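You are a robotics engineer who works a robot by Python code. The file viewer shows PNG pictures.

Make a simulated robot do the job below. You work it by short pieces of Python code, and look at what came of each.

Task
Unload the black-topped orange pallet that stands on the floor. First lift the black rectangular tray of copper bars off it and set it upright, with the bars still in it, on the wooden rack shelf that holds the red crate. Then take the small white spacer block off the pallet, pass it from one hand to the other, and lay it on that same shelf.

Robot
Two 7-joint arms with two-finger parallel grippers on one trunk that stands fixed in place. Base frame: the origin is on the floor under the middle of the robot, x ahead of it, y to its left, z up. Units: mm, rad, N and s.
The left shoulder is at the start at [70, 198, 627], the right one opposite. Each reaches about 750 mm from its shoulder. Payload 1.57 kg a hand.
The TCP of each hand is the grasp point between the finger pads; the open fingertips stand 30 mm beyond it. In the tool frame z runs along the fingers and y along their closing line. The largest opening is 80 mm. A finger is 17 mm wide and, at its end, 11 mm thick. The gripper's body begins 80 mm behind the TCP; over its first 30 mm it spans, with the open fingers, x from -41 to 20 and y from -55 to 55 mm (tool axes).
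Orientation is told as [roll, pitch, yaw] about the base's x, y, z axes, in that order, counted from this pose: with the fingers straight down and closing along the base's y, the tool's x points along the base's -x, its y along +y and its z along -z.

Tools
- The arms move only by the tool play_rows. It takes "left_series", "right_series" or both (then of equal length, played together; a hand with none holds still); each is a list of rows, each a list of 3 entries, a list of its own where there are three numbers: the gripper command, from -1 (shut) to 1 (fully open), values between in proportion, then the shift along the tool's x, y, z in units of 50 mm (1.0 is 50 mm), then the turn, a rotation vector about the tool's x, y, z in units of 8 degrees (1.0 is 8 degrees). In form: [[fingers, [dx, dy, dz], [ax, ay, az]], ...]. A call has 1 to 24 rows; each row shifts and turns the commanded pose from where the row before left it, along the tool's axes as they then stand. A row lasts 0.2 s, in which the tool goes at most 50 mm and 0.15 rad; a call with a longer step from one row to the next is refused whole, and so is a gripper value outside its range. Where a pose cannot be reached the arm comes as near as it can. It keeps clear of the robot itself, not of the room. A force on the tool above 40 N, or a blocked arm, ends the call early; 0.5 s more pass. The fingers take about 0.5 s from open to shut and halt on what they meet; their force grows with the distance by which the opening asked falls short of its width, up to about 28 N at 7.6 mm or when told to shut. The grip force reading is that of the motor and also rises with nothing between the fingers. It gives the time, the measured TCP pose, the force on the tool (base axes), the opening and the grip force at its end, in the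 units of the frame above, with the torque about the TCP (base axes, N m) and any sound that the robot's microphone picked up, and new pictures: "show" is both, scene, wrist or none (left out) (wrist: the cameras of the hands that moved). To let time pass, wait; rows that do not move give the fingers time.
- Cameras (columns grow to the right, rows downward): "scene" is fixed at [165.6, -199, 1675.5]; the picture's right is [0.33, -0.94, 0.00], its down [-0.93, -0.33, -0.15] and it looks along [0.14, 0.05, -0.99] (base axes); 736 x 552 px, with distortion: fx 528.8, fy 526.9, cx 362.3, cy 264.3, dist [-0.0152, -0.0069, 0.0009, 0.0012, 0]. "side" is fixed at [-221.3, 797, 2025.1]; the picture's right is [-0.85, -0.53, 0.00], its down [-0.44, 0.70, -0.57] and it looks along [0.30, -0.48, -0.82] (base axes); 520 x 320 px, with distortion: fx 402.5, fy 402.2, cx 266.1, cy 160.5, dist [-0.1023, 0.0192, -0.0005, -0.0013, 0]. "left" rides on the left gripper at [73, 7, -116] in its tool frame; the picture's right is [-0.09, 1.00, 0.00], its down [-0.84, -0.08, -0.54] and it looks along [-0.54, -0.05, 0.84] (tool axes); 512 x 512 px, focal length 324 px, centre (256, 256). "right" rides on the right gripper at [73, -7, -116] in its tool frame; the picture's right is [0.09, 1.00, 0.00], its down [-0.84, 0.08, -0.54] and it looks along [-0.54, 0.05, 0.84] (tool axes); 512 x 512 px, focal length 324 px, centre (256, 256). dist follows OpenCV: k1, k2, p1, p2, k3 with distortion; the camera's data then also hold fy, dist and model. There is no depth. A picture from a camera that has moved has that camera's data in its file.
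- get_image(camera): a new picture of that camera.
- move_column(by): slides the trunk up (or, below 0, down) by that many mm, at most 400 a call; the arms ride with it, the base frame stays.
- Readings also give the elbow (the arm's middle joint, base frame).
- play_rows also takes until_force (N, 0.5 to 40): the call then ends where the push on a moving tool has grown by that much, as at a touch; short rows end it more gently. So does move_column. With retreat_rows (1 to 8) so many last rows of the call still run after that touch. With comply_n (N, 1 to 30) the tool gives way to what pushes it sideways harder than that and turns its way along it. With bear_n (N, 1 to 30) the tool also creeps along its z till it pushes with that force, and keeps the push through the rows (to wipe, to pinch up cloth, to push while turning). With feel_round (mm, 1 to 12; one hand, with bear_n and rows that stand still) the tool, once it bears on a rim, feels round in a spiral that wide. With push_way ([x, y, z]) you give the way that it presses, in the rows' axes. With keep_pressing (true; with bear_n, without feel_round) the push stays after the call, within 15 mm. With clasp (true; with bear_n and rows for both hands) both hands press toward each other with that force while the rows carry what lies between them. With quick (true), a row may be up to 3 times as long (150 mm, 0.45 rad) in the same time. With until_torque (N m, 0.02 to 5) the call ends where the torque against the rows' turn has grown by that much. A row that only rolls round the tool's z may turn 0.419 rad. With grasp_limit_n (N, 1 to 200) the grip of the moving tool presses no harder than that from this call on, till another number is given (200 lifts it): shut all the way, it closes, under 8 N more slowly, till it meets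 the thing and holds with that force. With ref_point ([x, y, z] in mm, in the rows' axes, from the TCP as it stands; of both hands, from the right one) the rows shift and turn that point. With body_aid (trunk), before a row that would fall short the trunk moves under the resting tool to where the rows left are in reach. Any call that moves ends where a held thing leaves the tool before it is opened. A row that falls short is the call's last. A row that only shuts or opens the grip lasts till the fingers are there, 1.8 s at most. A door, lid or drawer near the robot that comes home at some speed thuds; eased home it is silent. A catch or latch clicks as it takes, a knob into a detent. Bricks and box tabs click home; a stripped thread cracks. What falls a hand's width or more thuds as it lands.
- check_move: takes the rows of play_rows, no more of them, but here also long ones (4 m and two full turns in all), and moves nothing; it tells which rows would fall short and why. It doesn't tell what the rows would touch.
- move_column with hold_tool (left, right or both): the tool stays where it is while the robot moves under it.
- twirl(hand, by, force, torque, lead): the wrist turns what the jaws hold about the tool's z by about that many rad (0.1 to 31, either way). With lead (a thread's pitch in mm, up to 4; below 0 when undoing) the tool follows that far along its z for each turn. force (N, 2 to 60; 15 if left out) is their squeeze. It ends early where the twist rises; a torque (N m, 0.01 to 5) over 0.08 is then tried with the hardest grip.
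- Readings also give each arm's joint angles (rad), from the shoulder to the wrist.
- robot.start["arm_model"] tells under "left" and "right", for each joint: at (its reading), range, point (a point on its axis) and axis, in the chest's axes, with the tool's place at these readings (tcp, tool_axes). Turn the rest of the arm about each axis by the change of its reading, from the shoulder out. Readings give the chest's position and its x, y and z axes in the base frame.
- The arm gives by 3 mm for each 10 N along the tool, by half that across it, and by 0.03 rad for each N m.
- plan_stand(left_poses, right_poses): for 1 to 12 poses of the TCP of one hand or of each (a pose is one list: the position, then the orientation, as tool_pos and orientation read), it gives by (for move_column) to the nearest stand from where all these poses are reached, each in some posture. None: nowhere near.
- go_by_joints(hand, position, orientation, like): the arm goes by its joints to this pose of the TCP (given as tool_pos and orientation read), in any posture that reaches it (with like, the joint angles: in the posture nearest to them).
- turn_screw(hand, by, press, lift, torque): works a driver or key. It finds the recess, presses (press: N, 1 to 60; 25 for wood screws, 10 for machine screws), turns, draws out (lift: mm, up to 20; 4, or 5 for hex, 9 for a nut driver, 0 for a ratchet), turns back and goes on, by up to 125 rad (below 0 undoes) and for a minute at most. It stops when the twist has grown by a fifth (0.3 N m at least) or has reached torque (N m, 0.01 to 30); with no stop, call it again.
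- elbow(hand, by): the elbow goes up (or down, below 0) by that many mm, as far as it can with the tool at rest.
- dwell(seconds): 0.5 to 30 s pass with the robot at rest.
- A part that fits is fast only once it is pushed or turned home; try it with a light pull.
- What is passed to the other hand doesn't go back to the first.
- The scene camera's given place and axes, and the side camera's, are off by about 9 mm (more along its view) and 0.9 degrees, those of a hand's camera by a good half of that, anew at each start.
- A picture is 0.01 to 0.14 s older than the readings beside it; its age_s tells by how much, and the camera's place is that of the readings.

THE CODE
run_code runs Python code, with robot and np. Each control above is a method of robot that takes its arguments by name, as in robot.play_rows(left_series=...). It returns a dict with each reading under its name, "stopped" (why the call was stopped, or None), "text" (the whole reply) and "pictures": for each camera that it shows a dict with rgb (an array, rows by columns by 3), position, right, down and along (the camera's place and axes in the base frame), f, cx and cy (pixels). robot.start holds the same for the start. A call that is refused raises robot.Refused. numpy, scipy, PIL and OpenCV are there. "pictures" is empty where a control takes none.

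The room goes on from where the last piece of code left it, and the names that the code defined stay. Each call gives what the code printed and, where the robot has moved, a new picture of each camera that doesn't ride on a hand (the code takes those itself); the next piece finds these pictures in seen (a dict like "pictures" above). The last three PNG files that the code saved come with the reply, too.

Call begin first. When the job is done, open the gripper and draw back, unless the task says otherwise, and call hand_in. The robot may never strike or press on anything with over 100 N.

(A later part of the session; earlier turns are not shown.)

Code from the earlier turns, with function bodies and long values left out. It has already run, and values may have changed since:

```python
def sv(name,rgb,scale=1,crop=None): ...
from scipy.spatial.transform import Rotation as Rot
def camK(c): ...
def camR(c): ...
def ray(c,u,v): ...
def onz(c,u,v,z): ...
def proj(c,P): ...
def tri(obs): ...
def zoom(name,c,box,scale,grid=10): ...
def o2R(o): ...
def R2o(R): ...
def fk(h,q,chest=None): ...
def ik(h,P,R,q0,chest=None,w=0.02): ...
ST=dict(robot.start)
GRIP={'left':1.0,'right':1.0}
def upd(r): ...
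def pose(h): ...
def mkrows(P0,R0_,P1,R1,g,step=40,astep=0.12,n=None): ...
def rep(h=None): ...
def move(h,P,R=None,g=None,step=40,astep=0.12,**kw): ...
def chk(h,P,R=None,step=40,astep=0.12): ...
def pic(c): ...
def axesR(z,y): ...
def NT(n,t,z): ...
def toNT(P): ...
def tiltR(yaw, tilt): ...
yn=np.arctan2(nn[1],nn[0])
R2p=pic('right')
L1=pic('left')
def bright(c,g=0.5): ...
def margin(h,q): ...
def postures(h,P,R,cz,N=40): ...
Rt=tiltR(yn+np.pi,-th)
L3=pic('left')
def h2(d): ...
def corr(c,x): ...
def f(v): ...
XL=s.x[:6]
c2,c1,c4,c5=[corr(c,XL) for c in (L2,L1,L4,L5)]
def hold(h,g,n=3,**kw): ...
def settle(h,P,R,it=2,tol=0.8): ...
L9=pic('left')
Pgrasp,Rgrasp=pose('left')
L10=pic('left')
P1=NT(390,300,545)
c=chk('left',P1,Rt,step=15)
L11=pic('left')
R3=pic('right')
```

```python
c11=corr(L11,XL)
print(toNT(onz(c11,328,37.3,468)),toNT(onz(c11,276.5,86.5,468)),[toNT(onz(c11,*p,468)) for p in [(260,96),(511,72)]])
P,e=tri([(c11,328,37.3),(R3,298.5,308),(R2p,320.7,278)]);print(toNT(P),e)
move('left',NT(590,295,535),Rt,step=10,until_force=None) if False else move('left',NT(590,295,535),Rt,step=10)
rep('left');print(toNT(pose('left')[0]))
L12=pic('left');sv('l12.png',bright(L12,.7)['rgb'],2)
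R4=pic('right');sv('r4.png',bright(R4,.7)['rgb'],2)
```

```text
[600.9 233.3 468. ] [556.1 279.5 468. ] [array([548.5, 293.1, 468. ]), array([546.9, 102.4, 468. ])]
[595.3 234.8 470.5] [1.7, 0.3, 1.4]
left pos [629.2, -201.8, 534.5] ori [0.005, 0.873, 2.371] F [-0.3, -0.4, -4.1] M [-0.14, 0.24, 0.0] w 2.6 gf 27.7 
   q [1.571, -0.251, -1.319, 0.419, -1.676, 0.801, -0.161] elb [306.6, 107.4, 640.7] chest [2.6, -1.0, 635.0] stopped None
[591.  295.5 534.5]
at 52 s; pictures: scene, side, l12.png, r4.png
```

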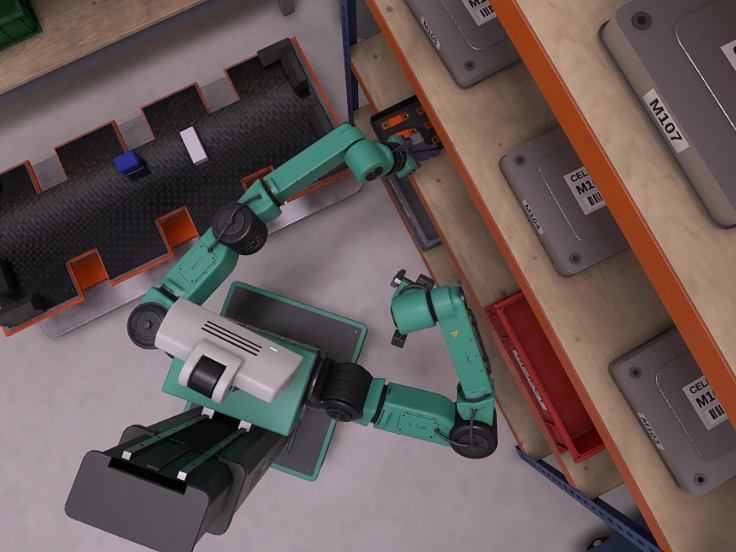

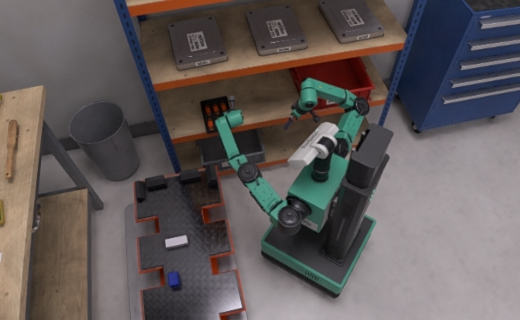

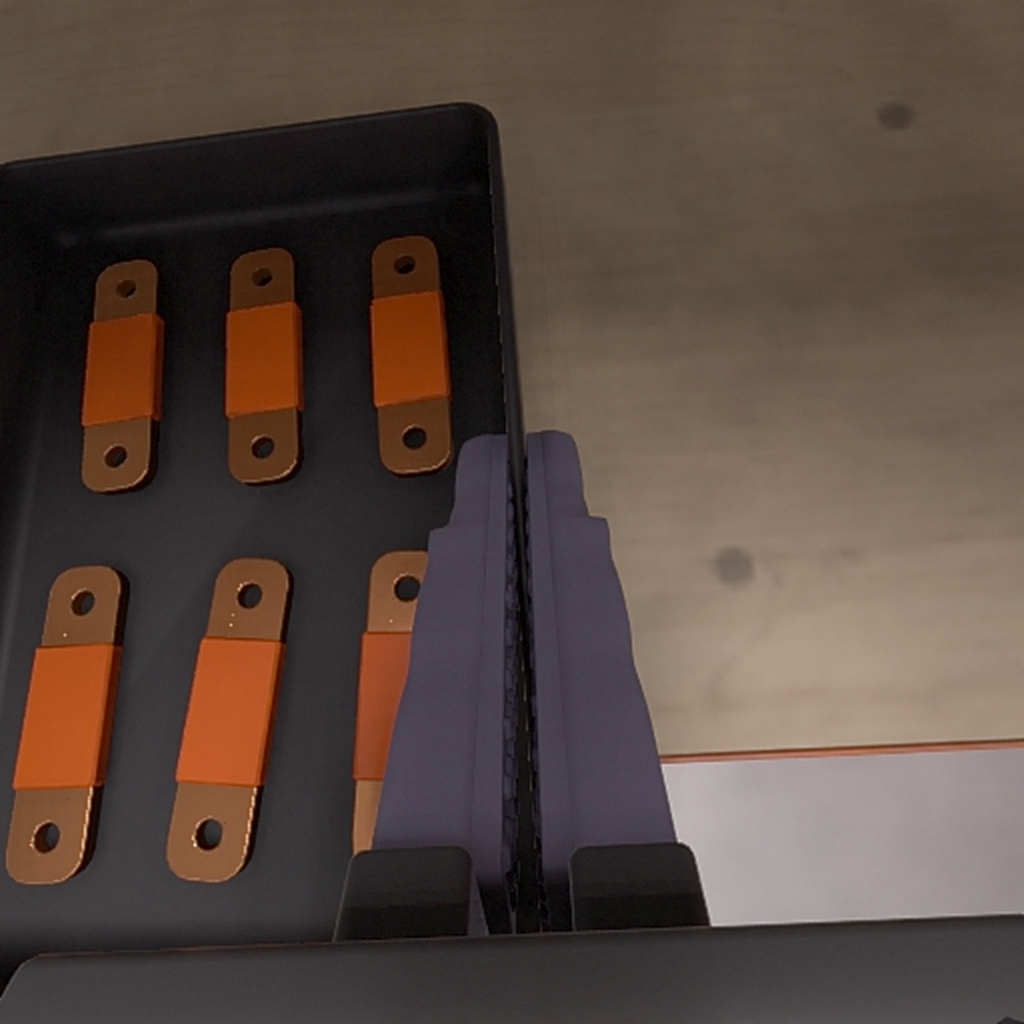

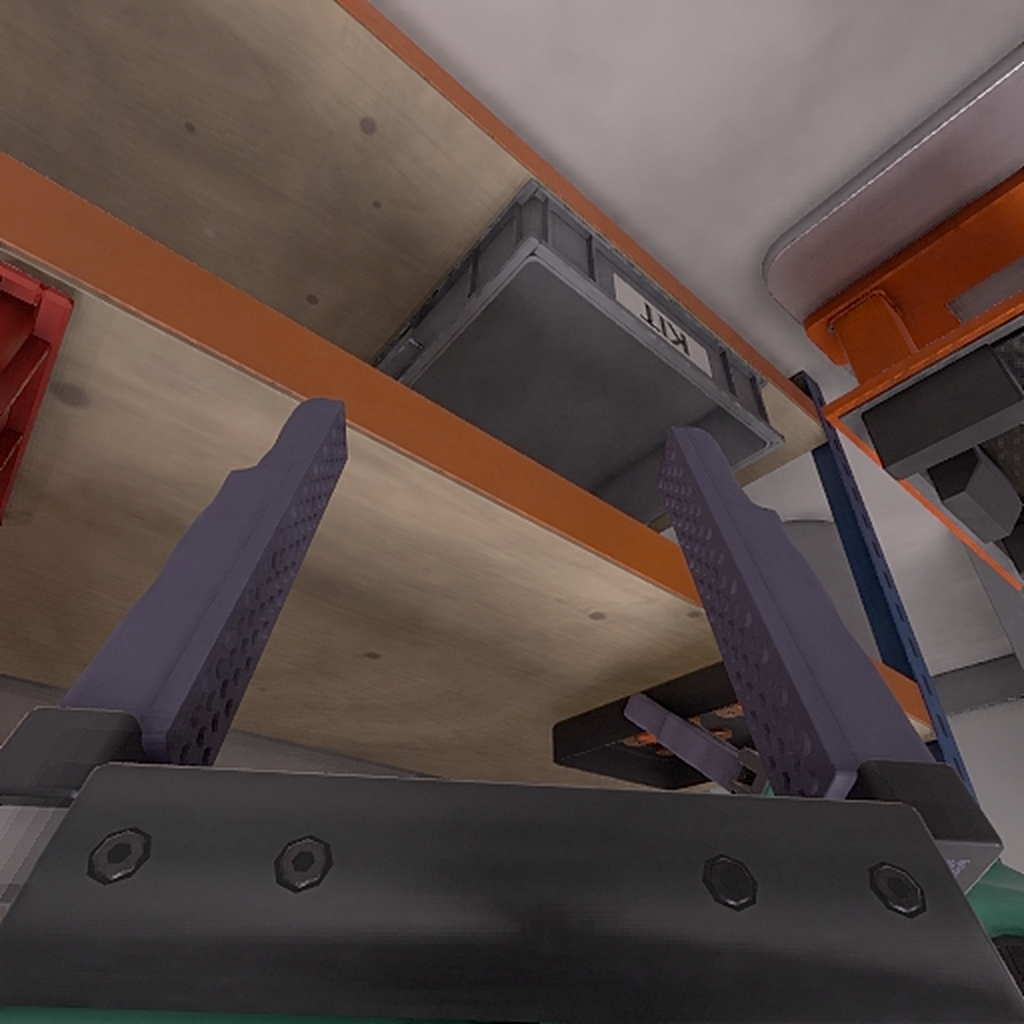

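```python
r=move('left',NT(590,295,513),Rt,step=4,until_force=3);rep('left');print(toNT(pose('left')[0]))
if not r['stopped']:
    r=move('left',NT(590,295,492),Rt,step=1,until_force=4.5);rep('left');print(toNT(pose('left')[0]))
r=hold('left',-1,4);rep('left');print(toNT(pose('left')[0]))
L13=pic('left');sv('l13.png',bright(L13,.7)['rgb'],2)
R5=pic('right');zoom('r5.png',bright(R5,.7),(240,290,480,420),4)
```

```text
left pos [626.6, -201.0, 512.8] ori [-0.002, 0.866, 2.366] F [0.3, 0.3, -4.1] M [-0.14, 0.24, -0.01] w 2.6 gf 28.1 
   q [1.532, -0.234, -1.346, 0.457, -1.693, 0.775, -0.14] elb [308.2, 114.2, 632.0] chest [2.6, -1.0, 634.9] stopped None
[588.6 294.3 512.8]
STOP stopped in row 12 (left hand): the force on the tool changed by as much as was asked; the commanded pose now lies on the row's line, as far along as the tool got
left pos [626.8, -201.6, 505.1] ori [-0.006, 0.872, 2.361] F [-0.3, 0.4, -1.5] M [-0.11, -0.08, 0.04] w 2.8 gf 28.7 
   q [1.515, -0.232, -1.353, 0.461, -1.7, 0.752, -0.136] elb [309.1, 115.5, 626.0] chest [2.3, -0.9, 634.9] stopped stopped in row 12 (left hand): the force on the tool changed by as much as was asked; the commanded pose now lies on the row's line, as far along as the tool got
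[589.1 294.  505.1]
left pos [627.7, -200.4, 506.5] ori [-0.006, 0.872, 2.361] F [0.2, 0.0, -2.3] M [-0.11, -0.03, 0.0] w 2.8 gf 28.1 
   q [1.515, -0.23, -1.351, 0.459, -1.696, 0.754, -0.145] elb [309.1, 115.5, 626.0] chest [2.3, -1.0, 635.0] stopped None
[588.9 295.5 506.5]
at 57 s; pictures: scene, side, l13.png, r5.png
```

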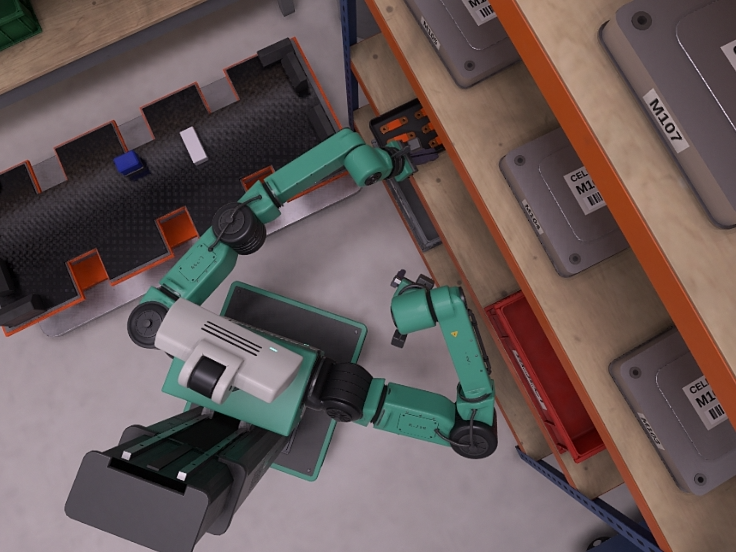

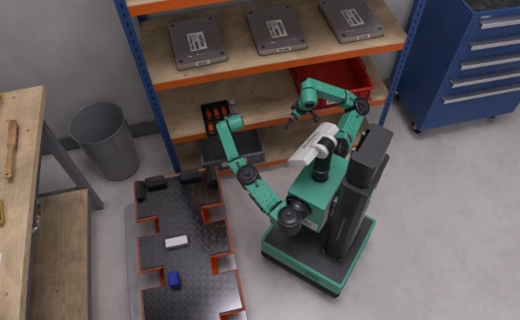

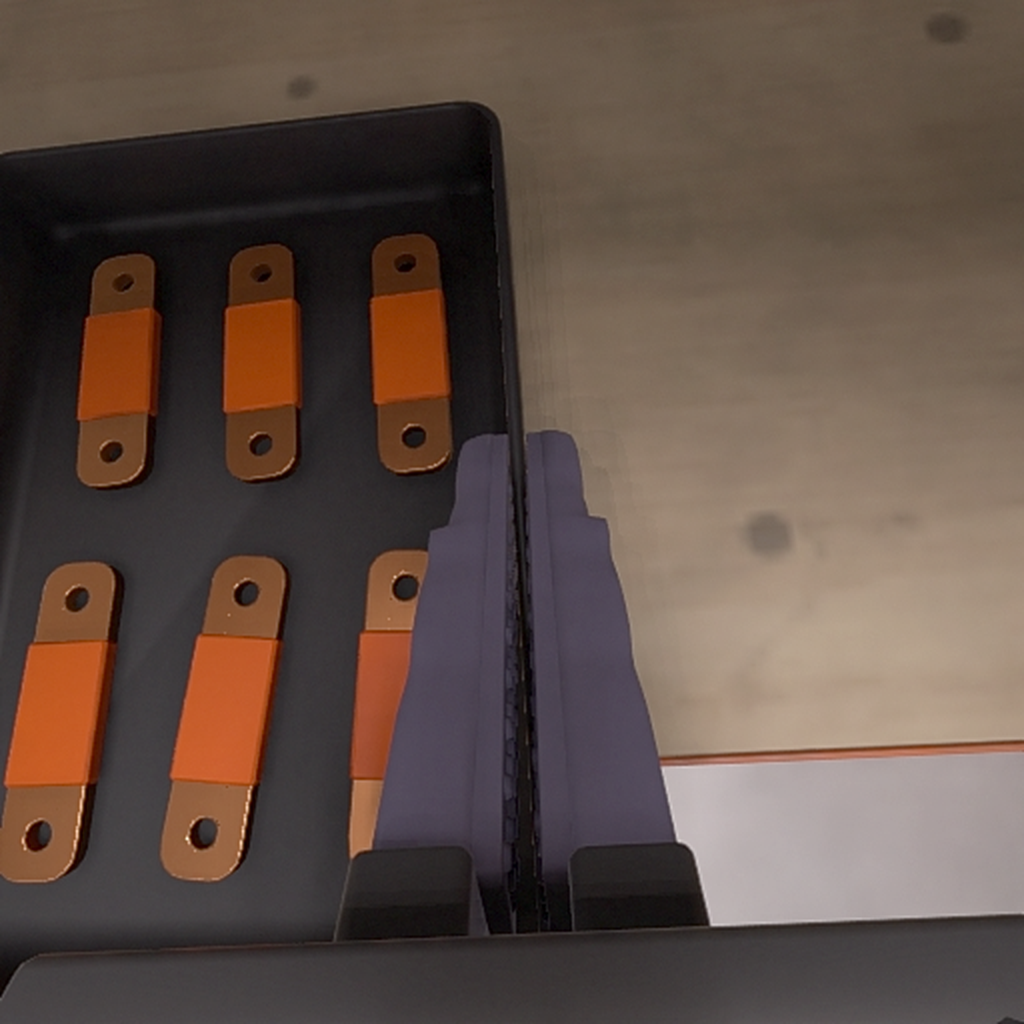

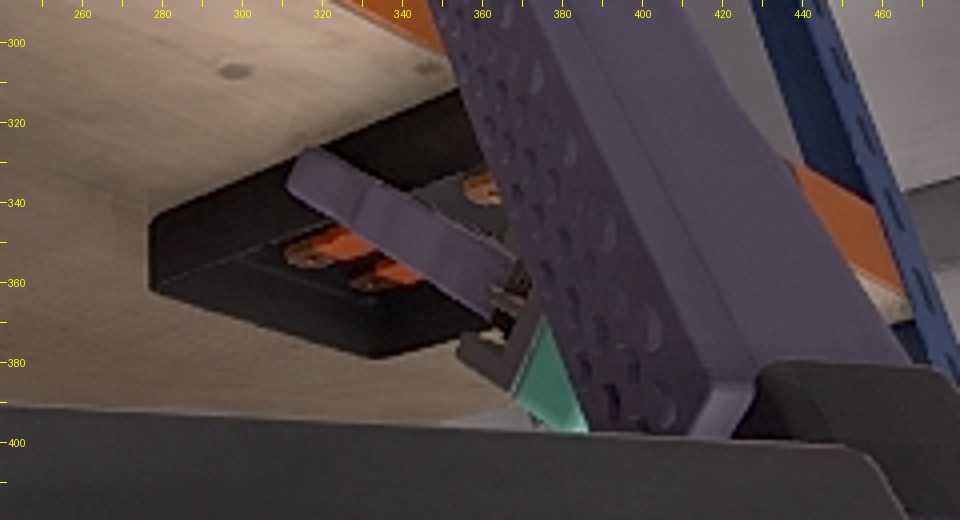

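```python
def rel(h,d,n=1,**kw):
    P0,R0_=pose(h)
    return upd(robot.play_rows(**{h+'_series':mkrows(P0,R0_,P0+np.array(d,float),R0_,GRIP[h],n=n)},**kw))
for i in range(4):
    rel('left',[0,0,-1.2],2);hold('left',-1,4);print(toNT(pose('left')[0]),ST['left_ft_force'],ST['left_moment'])
    if ST['left_ft_force'][2]>-0.6: break
```

```text
[586.7 294.7 504.7] [0.6, 0.6, 2.3] [-0.02, 0.05, 0.01]
at 59 s; pictures: scene, side
```

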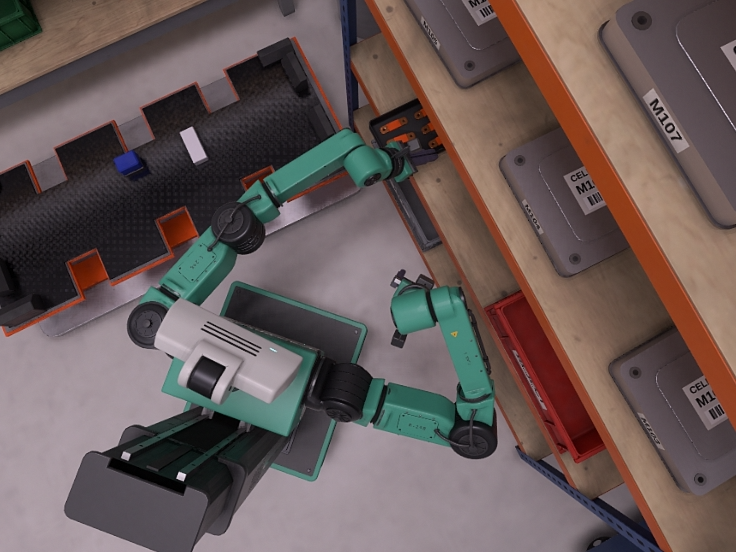

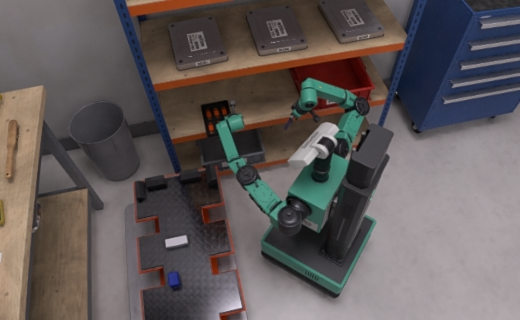

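```python
GRIP['left']=-0.65
upd(robot.play_rows(left_series=[[g,[0,0,0],[0,0,0]] for g in (-0.9,-0.8,-0.7,-0.65,-0.65,-0.65)]));rep('left')
move('left',NT(578,294.7,555),Rt,step=6);rep('left')
L14=pic('left');sv('l14.png',bright(L14,.7)['rgb'],2)
move('left',NT(450,363,555),Rt,g=0.8,step=20);rep('left');print(toNT(pose('left')[0]))
L15=pic('left');sv('l15.png',bright(L15,.7)['rgb'],2)
```

```text
left pos [626.1, -199.0, 503.4] ori [0.003, 0.876, 2.373] F [0.1, -0.1, 0.3] M [0.0, 0.04, 0.01] w 14.4 gf 0.1 
   q [1.513, -0.218, -1.358, 0.483, -1.703, 0.75, -0.119] elb [309.0, 117.4, 623.9] chest [0.9, -1.5, 634.4] stopped None
left pos [619.9, -197.0, 554.1] ori [0.001, 0.875, 2.369] F [0.0, -0.8, -0.7] M [0.0, -0.01, -0.01] w 14.4 gf 0.1 
   q [1.609, -0.195, -1.337, 0.525, -1.686, 0.841, -0.079] elb [307.5, 118.4, 648.7] chest [0.8, -1.6, 634.4] stopped None
left pos [574.4, -55.3, 554.8] ori [-0.008, 0.867, 2.357] F [-0.2, 0.7, -0.2] M [-0.03, 0.02, -0.01] w 71.9 gf 0.1 
   q [1.573, 0.49, -1.361, 1.374, -1.712, 0.911, 0.122] elb [303.0, 293.1, 641.2] chest [0.8, -1.2, 634.4] stopped None
[449.4 362.  554.8]
at 66 s; pictures: scene, side, l14.png, l15.png
```

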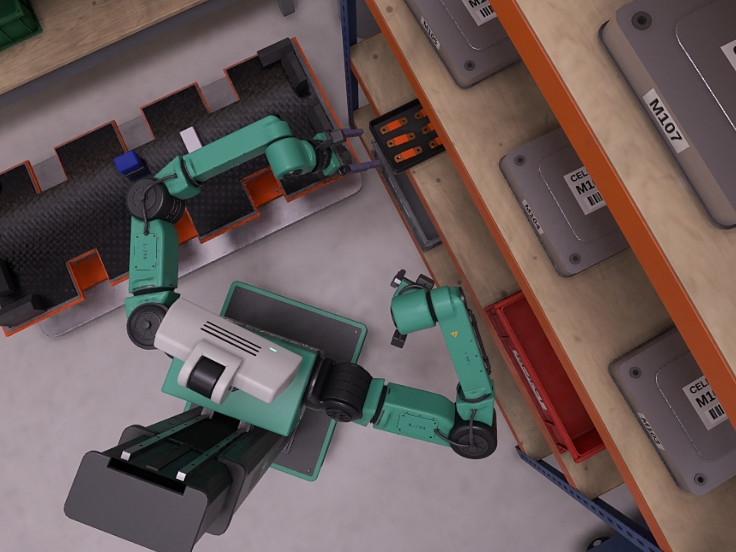

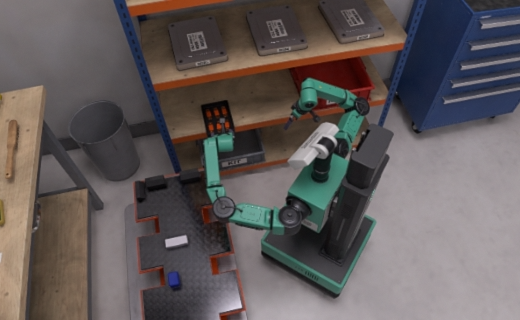

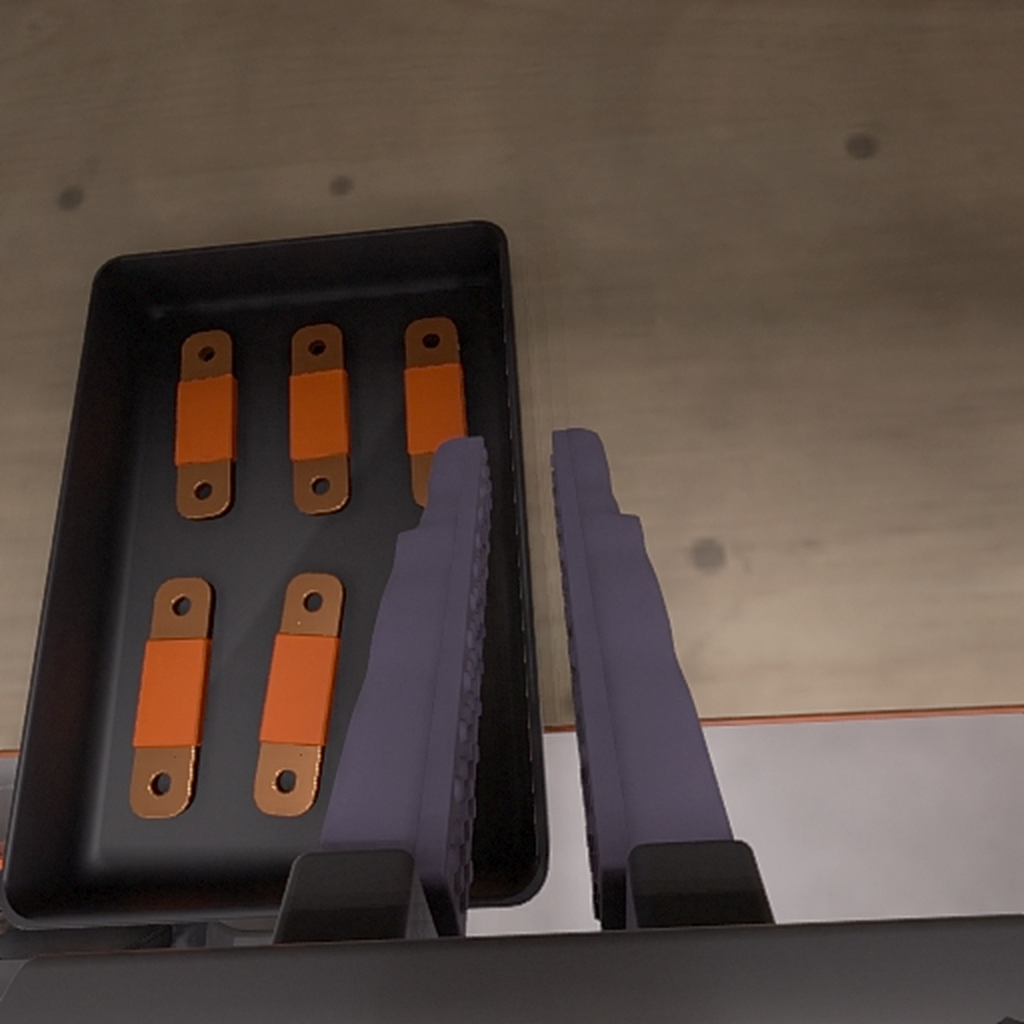

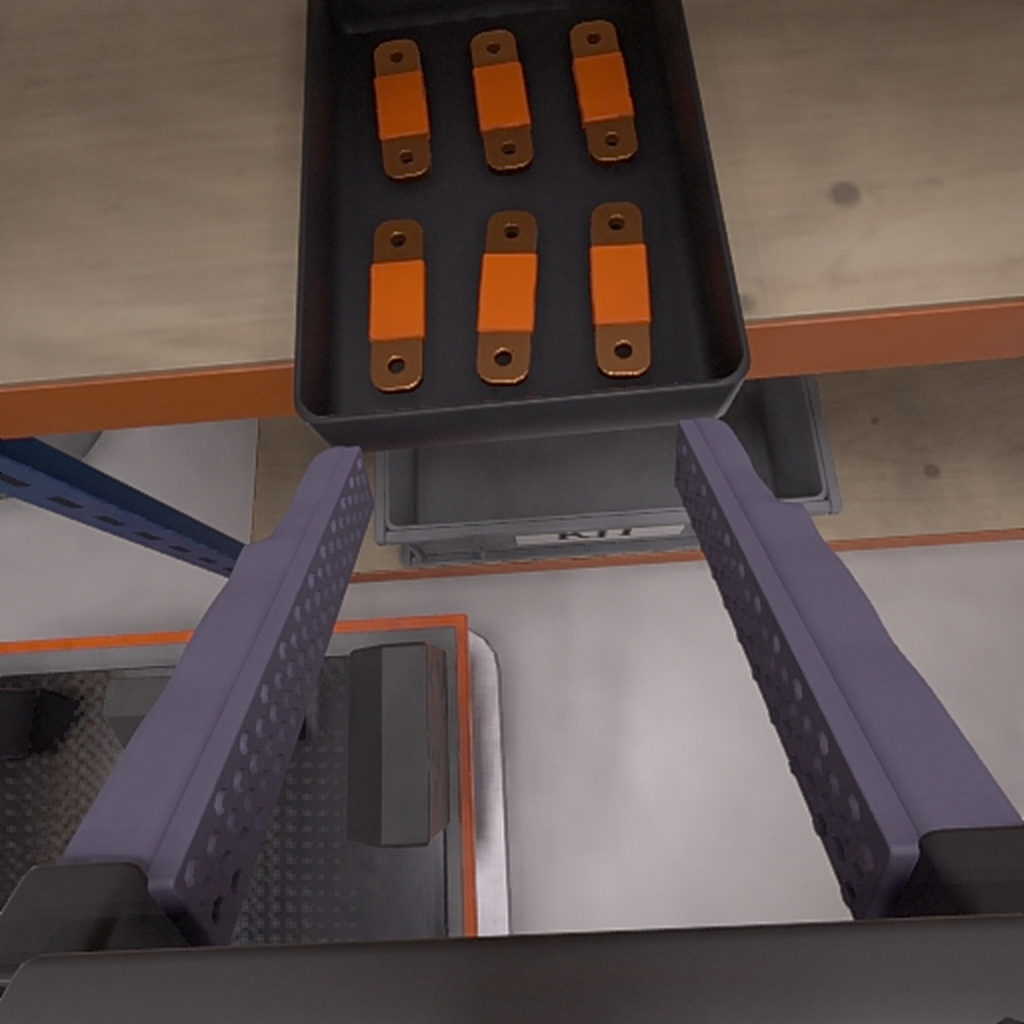

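```python
c15=corr(L15,XL);print([toNT(onz(c15,*p,508)) for p in[(165,209),(355,192),(148,195),(373,178)]])
move('left',NT(455,363,509),Rt,step=10);print(toNT(pose('left')[0]))
print(chk('left',NT(558,363,509),Rt,step=5))
r=move('left',NT(520,363,509),Rt,step=3,until_force=7);rep('left');print(toNT(pose('left')[0]))
if not r['stopped']:
    r=move('left',NT(558,363,509),Rt,step=3,until_force=7);rep('left');print(toNT(pose('left')[0]))
L16=pic('left');sv('l16.png',bright(L16,.7)['rgb'],2)
```

```text
[array([501.5, 417.4, 508. ]), array([501.2, 303.6, 508. ]), array([512. , 428.2, 508. ]), array([509.2, 291.8, 508. ])]
[454.9 364.7 510.6]
every row is in reach
left pos [625.5, -103.8, 508.5] ori [0.004, 0.87, 2.363] F [0.6, 0.3, -0.4] M [-0.01, 0.04, 0.0] w 71.9 gf 0.0 
   q [1.482, 0.206, -1.365, 0.958, -1.7, 0.801, -0.063] elb [320.4, 221.3, 616.1] chest [0.8, -1.3, 634.4] stopped None
[519.8 363.  508.5]
left pos [651.8, -128.8, 509.3] ori [0.003, 0.869, 2.372] F [-0.2, 0.2, 0.7] M [0.03, 0.03, -0.02] w 71.9 gf 0.1 
   q [1.489, -0.005, -1.321, 0.621, -1.641, 0.791, -0.234] elb [316.5, 167.6, 619.3] chest [0.8, -1.4, 634.4] stopped None
[556.1 363.5 509.3]
at 75 s; pictures: scene, side, l16.png
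```

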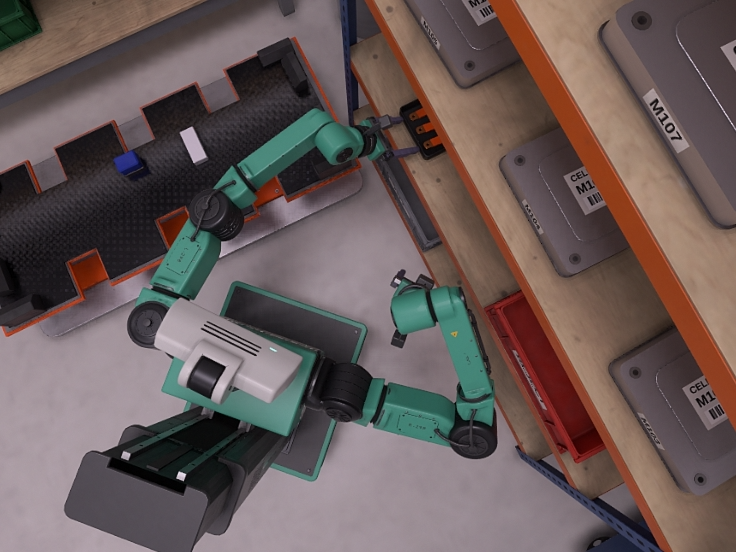

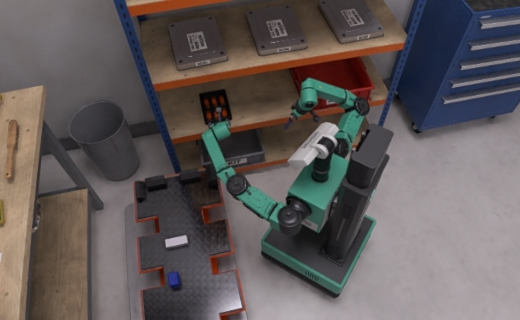

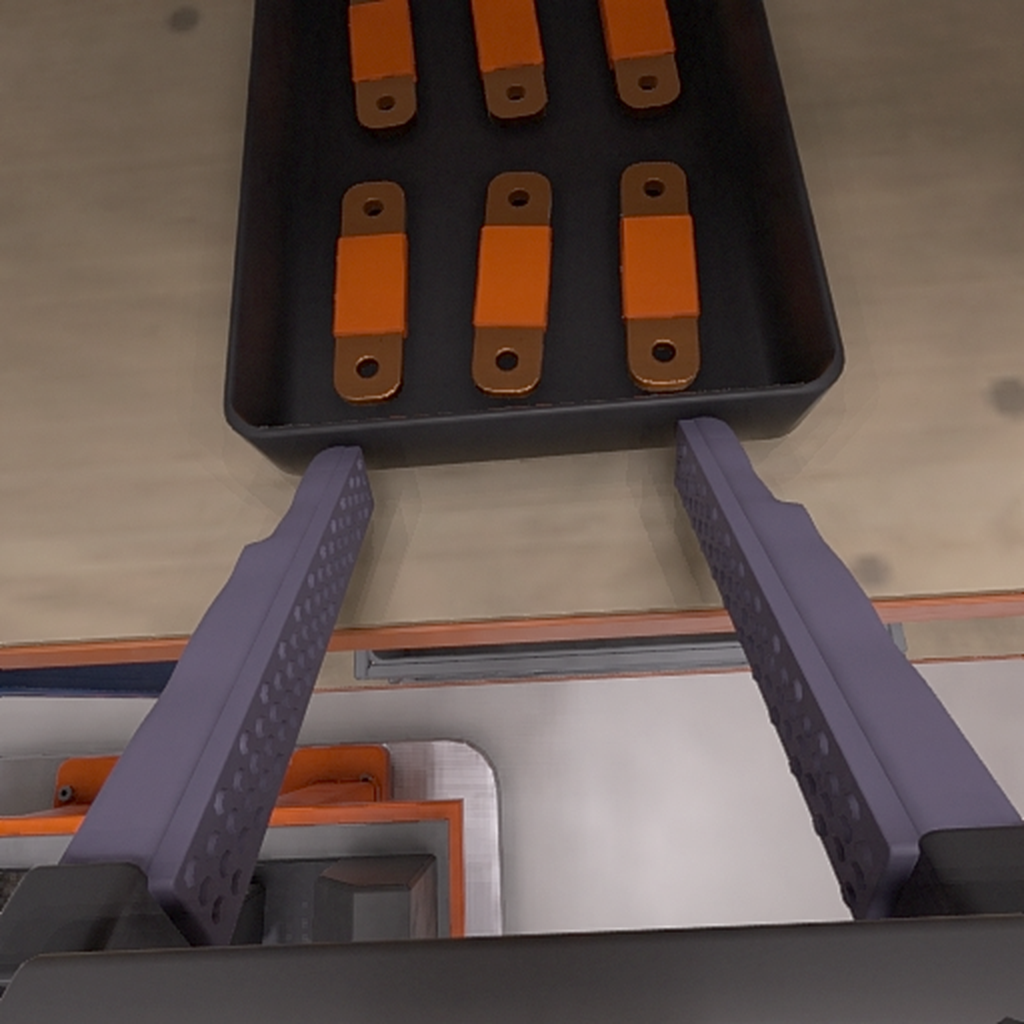

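```python
move('left',NT(500,363,520),Rt,step=15)
move('left',NT(440,363,640),Rt,step=25,g=1)
L17=pic('left');sv('l17.png',bright(L17,.7)['rgb'],2)
def track(h,wps,q,cz):
    P0,R0_=wps[0]
    for P1,R1 in wps[1:]:
        worst=9;we=0
        for s in np.linspace(0.1,1,10):
            q,e,a=ik(h,P0+(P1-P0)*s,R0_@Rot.from_rotvec(Rot.from_matrix(R0_.T@R1).as_rotvec()*s).as_matrix(),q,[1,0,cz]);worst=min(worst,margin(h,q).min());we=max(we,e)
        print(h,q.round(2),'margin',round(worst,2),'err',round(we,1),'elbow',toNT(fk(h,q,[1,0,cz])[2][3]),'wrist',toNT(fk(h,q,[1,0,cz])[2][5]))
        P0,R0_=P1,R1
    return q
def leanR(yaw,deg): return tiltR(yaw+np.pi,-np.radians(deg))   # camera on top
yt=yn+np.pi/2
Rb=leanR(yt,40)
cz=520
q=track('left',[(pose('left')[0]-[0,0,114],pose('left')[1]),(NT(82,600,450),Rb),(NT(82,625,311),Rb),(NT(82,600,450),Rb)],np.array(ST['left_joint angles']),cz)
for yawL,Pc in [(-np.pi/2,np.array([400,0,480.])),(-1.2,np.array([400,30,480.])),(yt-np.pi,NT(300,260,480))]:
    d=np.array([np.cos(yawL),np.sin(yawL),0])
    print('handover',yawL,toNT(Pc))
    track('left',[(NT(82,600,450),Rb),(NT(200,450,480),leanR((yt+yawL)/2,40)),(Pc-42*d,leanR(yawL,40))],q,cz)
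    for nm,RR in [('top',leanR(yawL+np.pi,40)),('under',tiltR(yawL+np.pi,np.radians(40)))]:
        print(nm);track('right',[(pose('right')[0]-[0,0,114],pose('right')[1]),(Pc+42*d,RR)],np.array(ST['right_joint angles']),cz)
```

```text
left [ 1.79  1.33 -1.41  1.84 -2.09  1.69  1.17] margin 0.32 err 0.0 elbow [-193.6  417.6  544.2] wrist [ 81.9 465.  610.9]
left [ 1.55  1.33 -1.59  1.8  -2.26  1.34  1.35] margin 0.35 err 0.0 elbow [-193.3  419.   518.3] wrist [ 81.9 490.  471.9]
left [ 1.79  1.33 -1.41  1.84 -2.09  1.69  1.17] margin 0.32 err 0.0 elbow [-193.6  417.6  544.2] wrist [ 81.9 465.  610.9]
handover -1.5707963267948966 [286.  279.6 480. ]
left [ 1.77  1.33 -1.33  2.01 -1.56  1.28  0.34] margin 0.36 err 0.0 elbow [-194.4  417.2  544.4] wrist [ 75.  399.1 640.9]
left [ 1.6   0.95 -1.3   1.76 -1.02  1.34 -0.74] margin 0.51 err 0.0 elbow [-102.1  441.   533.6] wrist [162.3 406.1 640.9]
top
right [ 2.23  0.96 -2.09  1.81 -0.65  1.09 -0.97] margin 0.19 err 0.0 elbow [ 419.5 -134.1  610.5] wrist [409.8 153.1 640.8]
under
right [ 1.17  0.47 -0.52  2.08 -1.57  1.86 -2.98] margin 0.02 err 102.0 elbow [416.  -10.8 452.7] wrist [285.9 110.4 677.7]
handover -1.2 [265.1 301.1 480. ]
left [ 1.8   1.27 -1.32  2.05 -1.68  1.37  0.61] margin 0.34 err 0.0 elbow [-181.6  422.1  549.9] wrist [ 86.5 376.9 640.9]
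left [ 1.64  1.18 -1.28  2.02 -1.16  1.21 -0.32] margin 0.43 err 0.0 elbow [-157.8  431.4  537.7] wrist [103.9 374.2 640.9]
top
right [ 2.09  0.68 -2.02  1.49 -0.49  1.3  -1.35] margin 0.2 err 0.0 elbow [419.4 -60.3 613.8] wrist [426.3 228.  640.8]
under
right [ 1.18  0.23 -0.49  2.03 -1.49  1.99 -2.98] margin 0.02 err 162.1 elbow [389.4  40.1 449.9] wrist [267.2 119.9 696.7]
handover -2.3448795558362194 [300. 260. 480.]
left [ 1.71  1.36 -1.37  1.87 -1.27  1.21 -0.24] margin 0.38 err 0.0 elbow [-200.4  414.9  537.8] wrist [ 65.  450.  640.9]
left [ 1.66  0.41 -1.41  1.03 -0.88  1.83 -1.55] margin 0.18 err 0.0 elbow [ 29.4 410.6 546.2] wrist [300.  436.9 640.9]
top
right [ 2.54  1.11 -2.09  2.24 -1.22  0.95  0.29] margin 0.19 err 0.0 elbow [ 398.9 -185.8  622.1] wrist [300.1  83.  640.9]
under
right [ 2.41  1.13 -1.95  2.24 -1.27  1.   -2.82] margin 0.18 err 0.0 elbow [ 405.9 -181.9  610.2] wrist [300.   83.  640.9]
at 78 s; pictures: scene, side, l17.png
```

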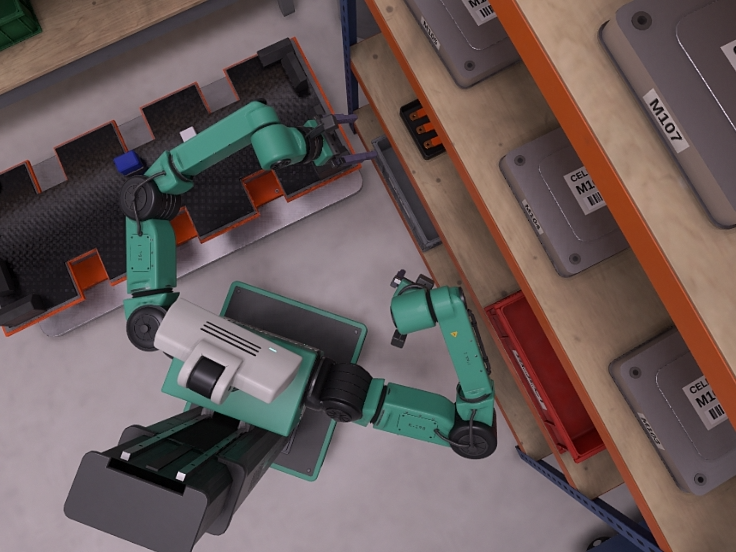

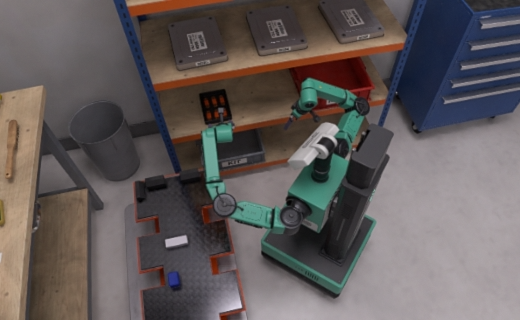

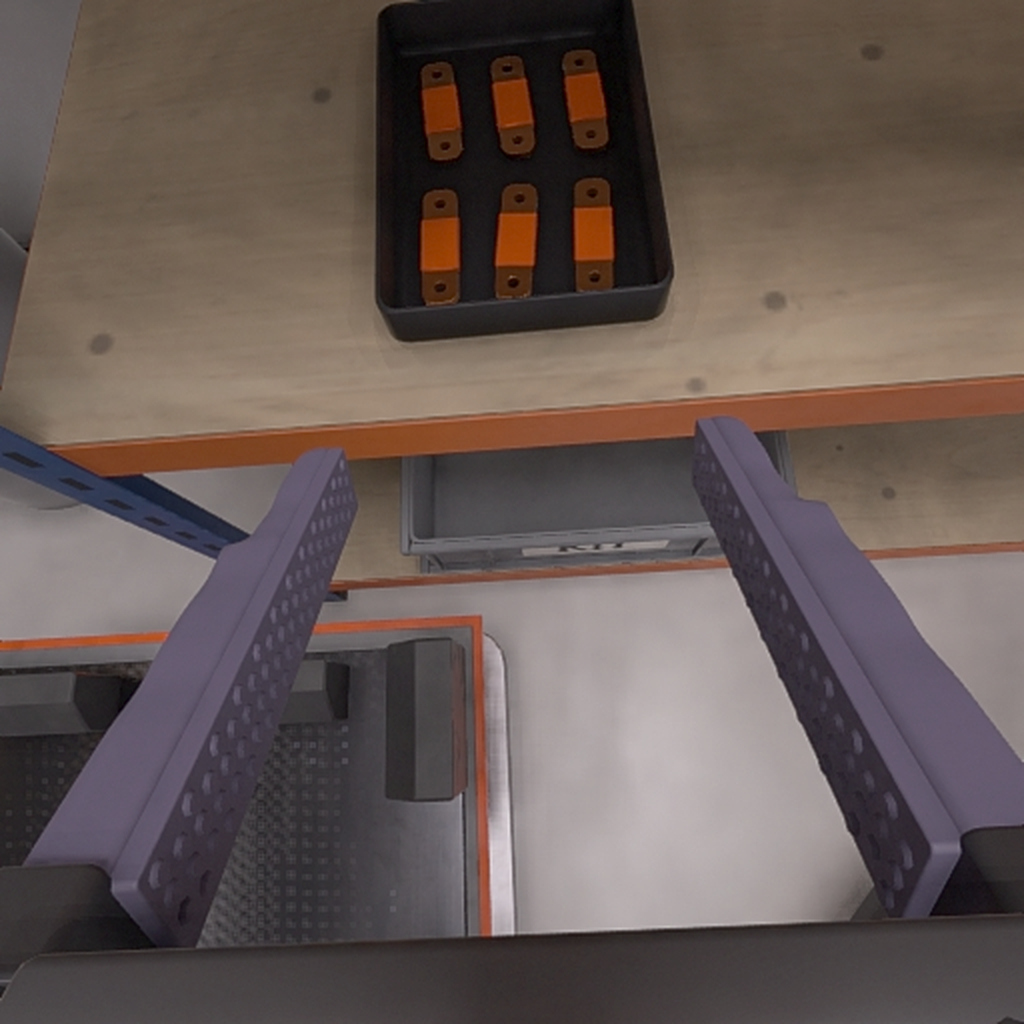

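```python
Pv=NT(82,600,580)
c=chk('left',Pv,Rb);print(c)
if c.startswith('every'):
    move('left',Pv,Rb,step=30,astep=.1);rep('left')
    upd(robot.move_column(by=-114));rep()
    move('left',NT(130,620,420),Rb,step=20);B1=pic('left')
    move('left',NT(82,615,380),Rb,step=10);B2=pic('left');rep('left')
    sv('b1.png',B1['rgb'],2);sv('b2.png',B2['rgb'],2)
```

```text
every row is in reach
left pos [480.0, 369.3, 581.2] ori [0.002, 0.689, -2.341] F [0.4, -0.5, -0.9] M [-0.02, -0.02, 0.02] w 79.8 gf 0.1 
   q [1.829, 1.299, -1.391, 1.801, -2.075, 1.737, 1.147] elb [159.4, 431.5, 658.5] chest [0.8, 0.3, 633.2] stopped None
left pos [480.3, 371.0, 468.1] ori [0.002, 0.689, -2.341] F [0.1, -0.3, -0.8] M [-0.04, 0.0, -0.03] w 79.8 gf 0.1 
   q [1.874, 1.299, -1.443, 1.799, -2.063, 1.724, 1.152] elb [155.2, 434.4, 553.3] chest [0.4, 0.0, 519.5] stopped None
right pos [319.7, -273.3, 475.6] ori [0.002, -0.353, -0.179] F [0.0, 0.1, -1.5] M [-0.03, -0.01, -0.02] w 79.9 gf 0.1 
   q [2.663, 1.616, -1.984, 2.225, -1.44, 1.885, -2.347] elb [86.4, -446.3, 529.7] chest [0.4, 0.0, 519.5] stopped None
left pos [489.5, 382.3, 378.9] ori [0.007, 0.698, -2.341] F [-0.7, 0.2, 0.3] M [0.03, -0.02, -0.01] w 79.8 gf 0.1 
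   q [1.688, 1.365, -1.52, 1.847, -2.168, 1.503, 1.258] elb [148.7, 436.9, 528.8] chest [0.4, 0.0, 519.5] stopped None
at 87 s; pictures: scene, side, b1.png, b2.png
```

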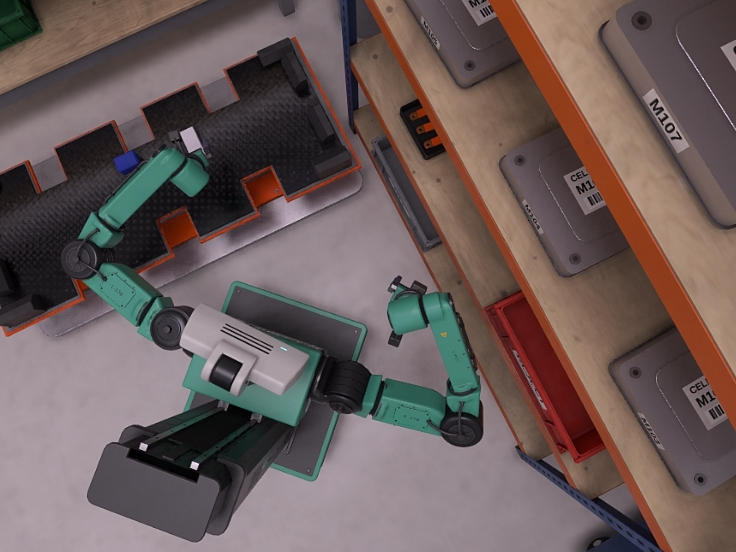

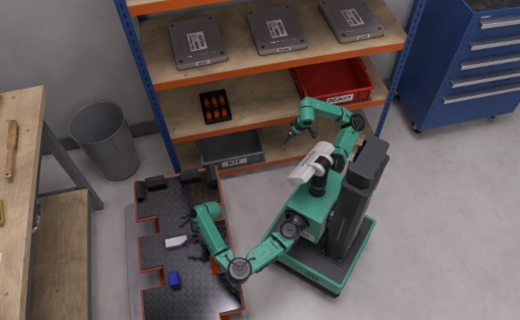

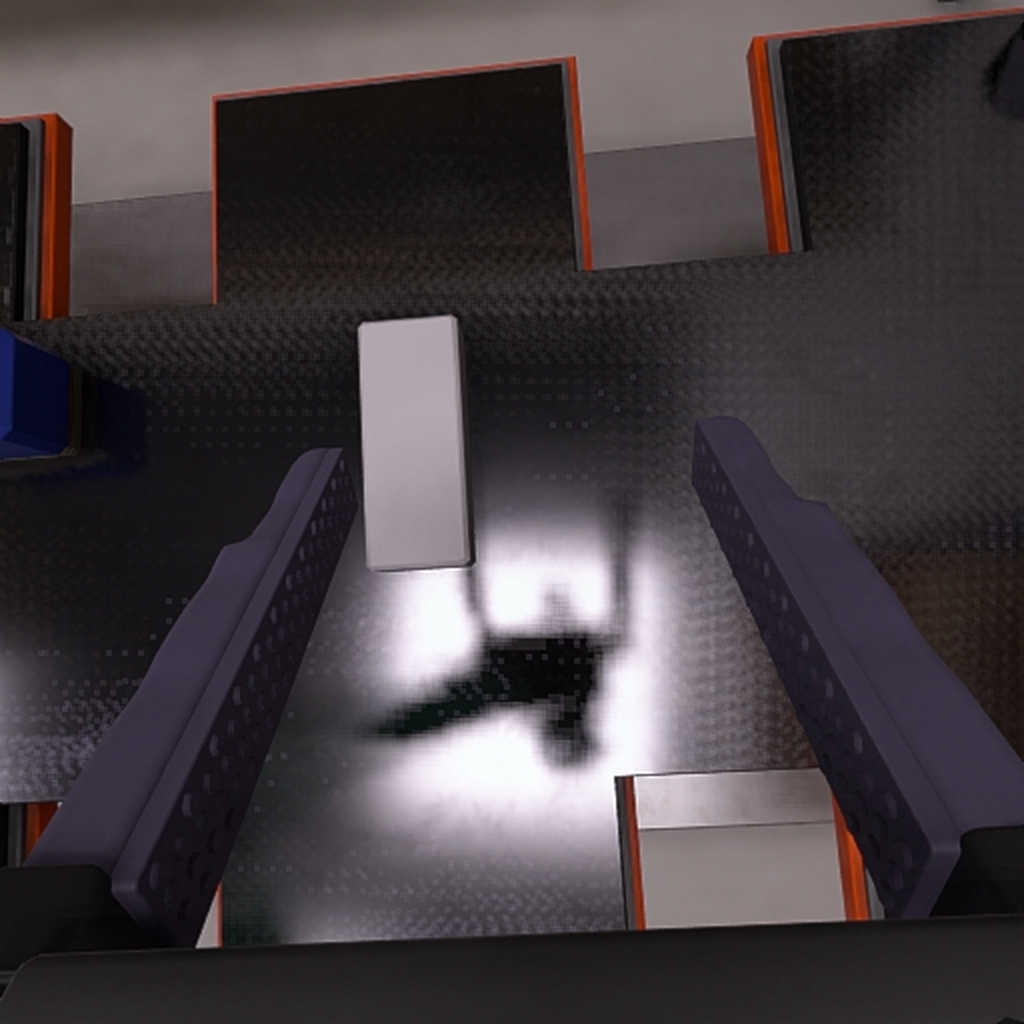

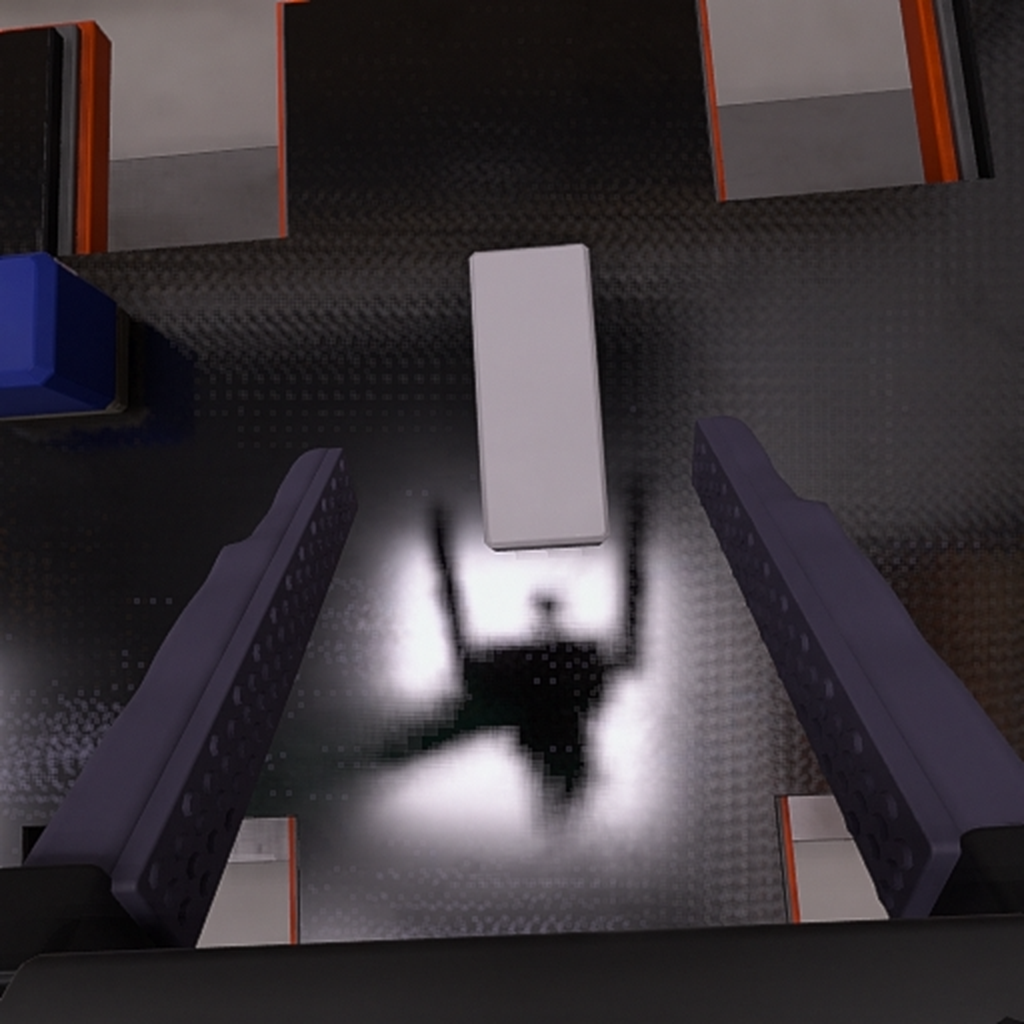

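```python
b1,b2,c3=corr(B1,XL),corr(B2,XL),corr(L3,XL)
H=lambda u,v:(u/2-.25,v/2-.25)
for a,b,c,d in [((358,323),(470,254),(342,898),(805,0)),((457,315),(587,243),(342,822),(782,133)),((470,564),(607,540),(511,815),(513,136)),((367,568),(485,544),(513,891),(512,4))]:
    P,e=tri([(b1,*H(*a)),(b2,*H(*b)),(c3,*H(*c)),(c2,*H(*d))]);print(toNT(P),e,toNT(tri([(b1,*H(*a)),(b2,*H(*b))])[0]))
for a,b in [((579,271),(719,201)),((812,251),(995,178)),((616,777),(776,796))]:
    P,e=tri([(b1,*H(*a)),(b2,*H(*b))]);print('pallet',toNT(P),e)
for z in (300,305):print([toNT(onz(b2,*H(*p),z)) for p in [(470,254),(587,243),(607,540),(485,544)]])
print(tri([(c1,326.5,150),(c2,256.5,67.5)]))
zoom('a.png',bright(L1,.7),(310,110,420,220),8)
```

```text
[ 67.2 715.9 309.8] [0.2, 2.3, 1.7, 1.5] [ 69.2 712.5 314.8]
[106.4 717.5 306. ] [0.8, 2.2, 1.1, 1.6] [107.5 713.4 312.3]
[104.8 617.2 304.3] [0.2, 1.7, 1.6, 2.4] [105.8 616.6 310.6]
[ 65.9 618.2 308.8] [0.3, 1.8, 2.1, 1.9] [ 68.4 617.8 317. ]
pallet [158.  736.8 290.9] [0.8, 0.8]
pallet [254.5 735.6 290.5] [0.6, 0.6]
pallet [154.1 532.  291.4] [0.1, 0.1]
[array([ 68.4, 719.8, 300. ]), array([109. , 719.8, 300. ]), array([106.8, 617.1, 300. ]), array([ 67. , 618.8, 300. ])]
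[array([ 68.8, 717. , 305. ]), array([108.4, 717. , 305. ]), array([106.3, 616.8, 305. ]), array([ 67.4, 618.4, 305. ])]
(array([507.1, 370.6, 283.4]), [1.0, 1.0])
at 87 s; pictures: a.png
```

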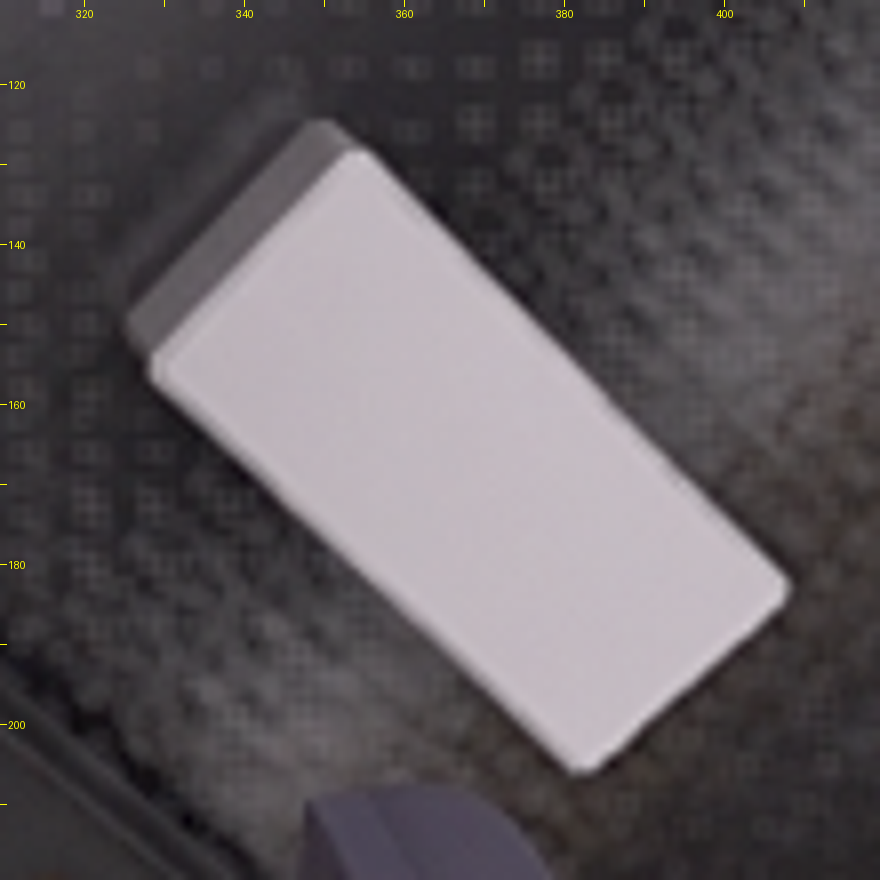

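```python
Rb=leanR(yt-0.017,40)
move('left',NT(85.5,629,345),Rb,g=0.6,step=10)
r=move('left',NT(85.5,629,311.5),Rb,step=2.5,until_force=3);rep('left');print(toNT(pose('left')[0]))
B3=pic('left');sv('b3.png',B3['rgb'],2)
```

```text
left pos [498.8, 392.0, 310.9] ori [0.007, 0.701, -2.355] F [-0.4, 0.2, -1.4] M [0.0, -0.03, 0.0] w 63.6 gf 0.0 
   q [1.546, 1.342, -1.583, 1.791, -2.26, 1.323, 1.332] elb [153.4, 434.6, 518.7] chest [0.4, 0.0, 519.5] stopped None
[ 82.6 629.  310.9]
at 92 s; pictures: scene, side, b3.png
```

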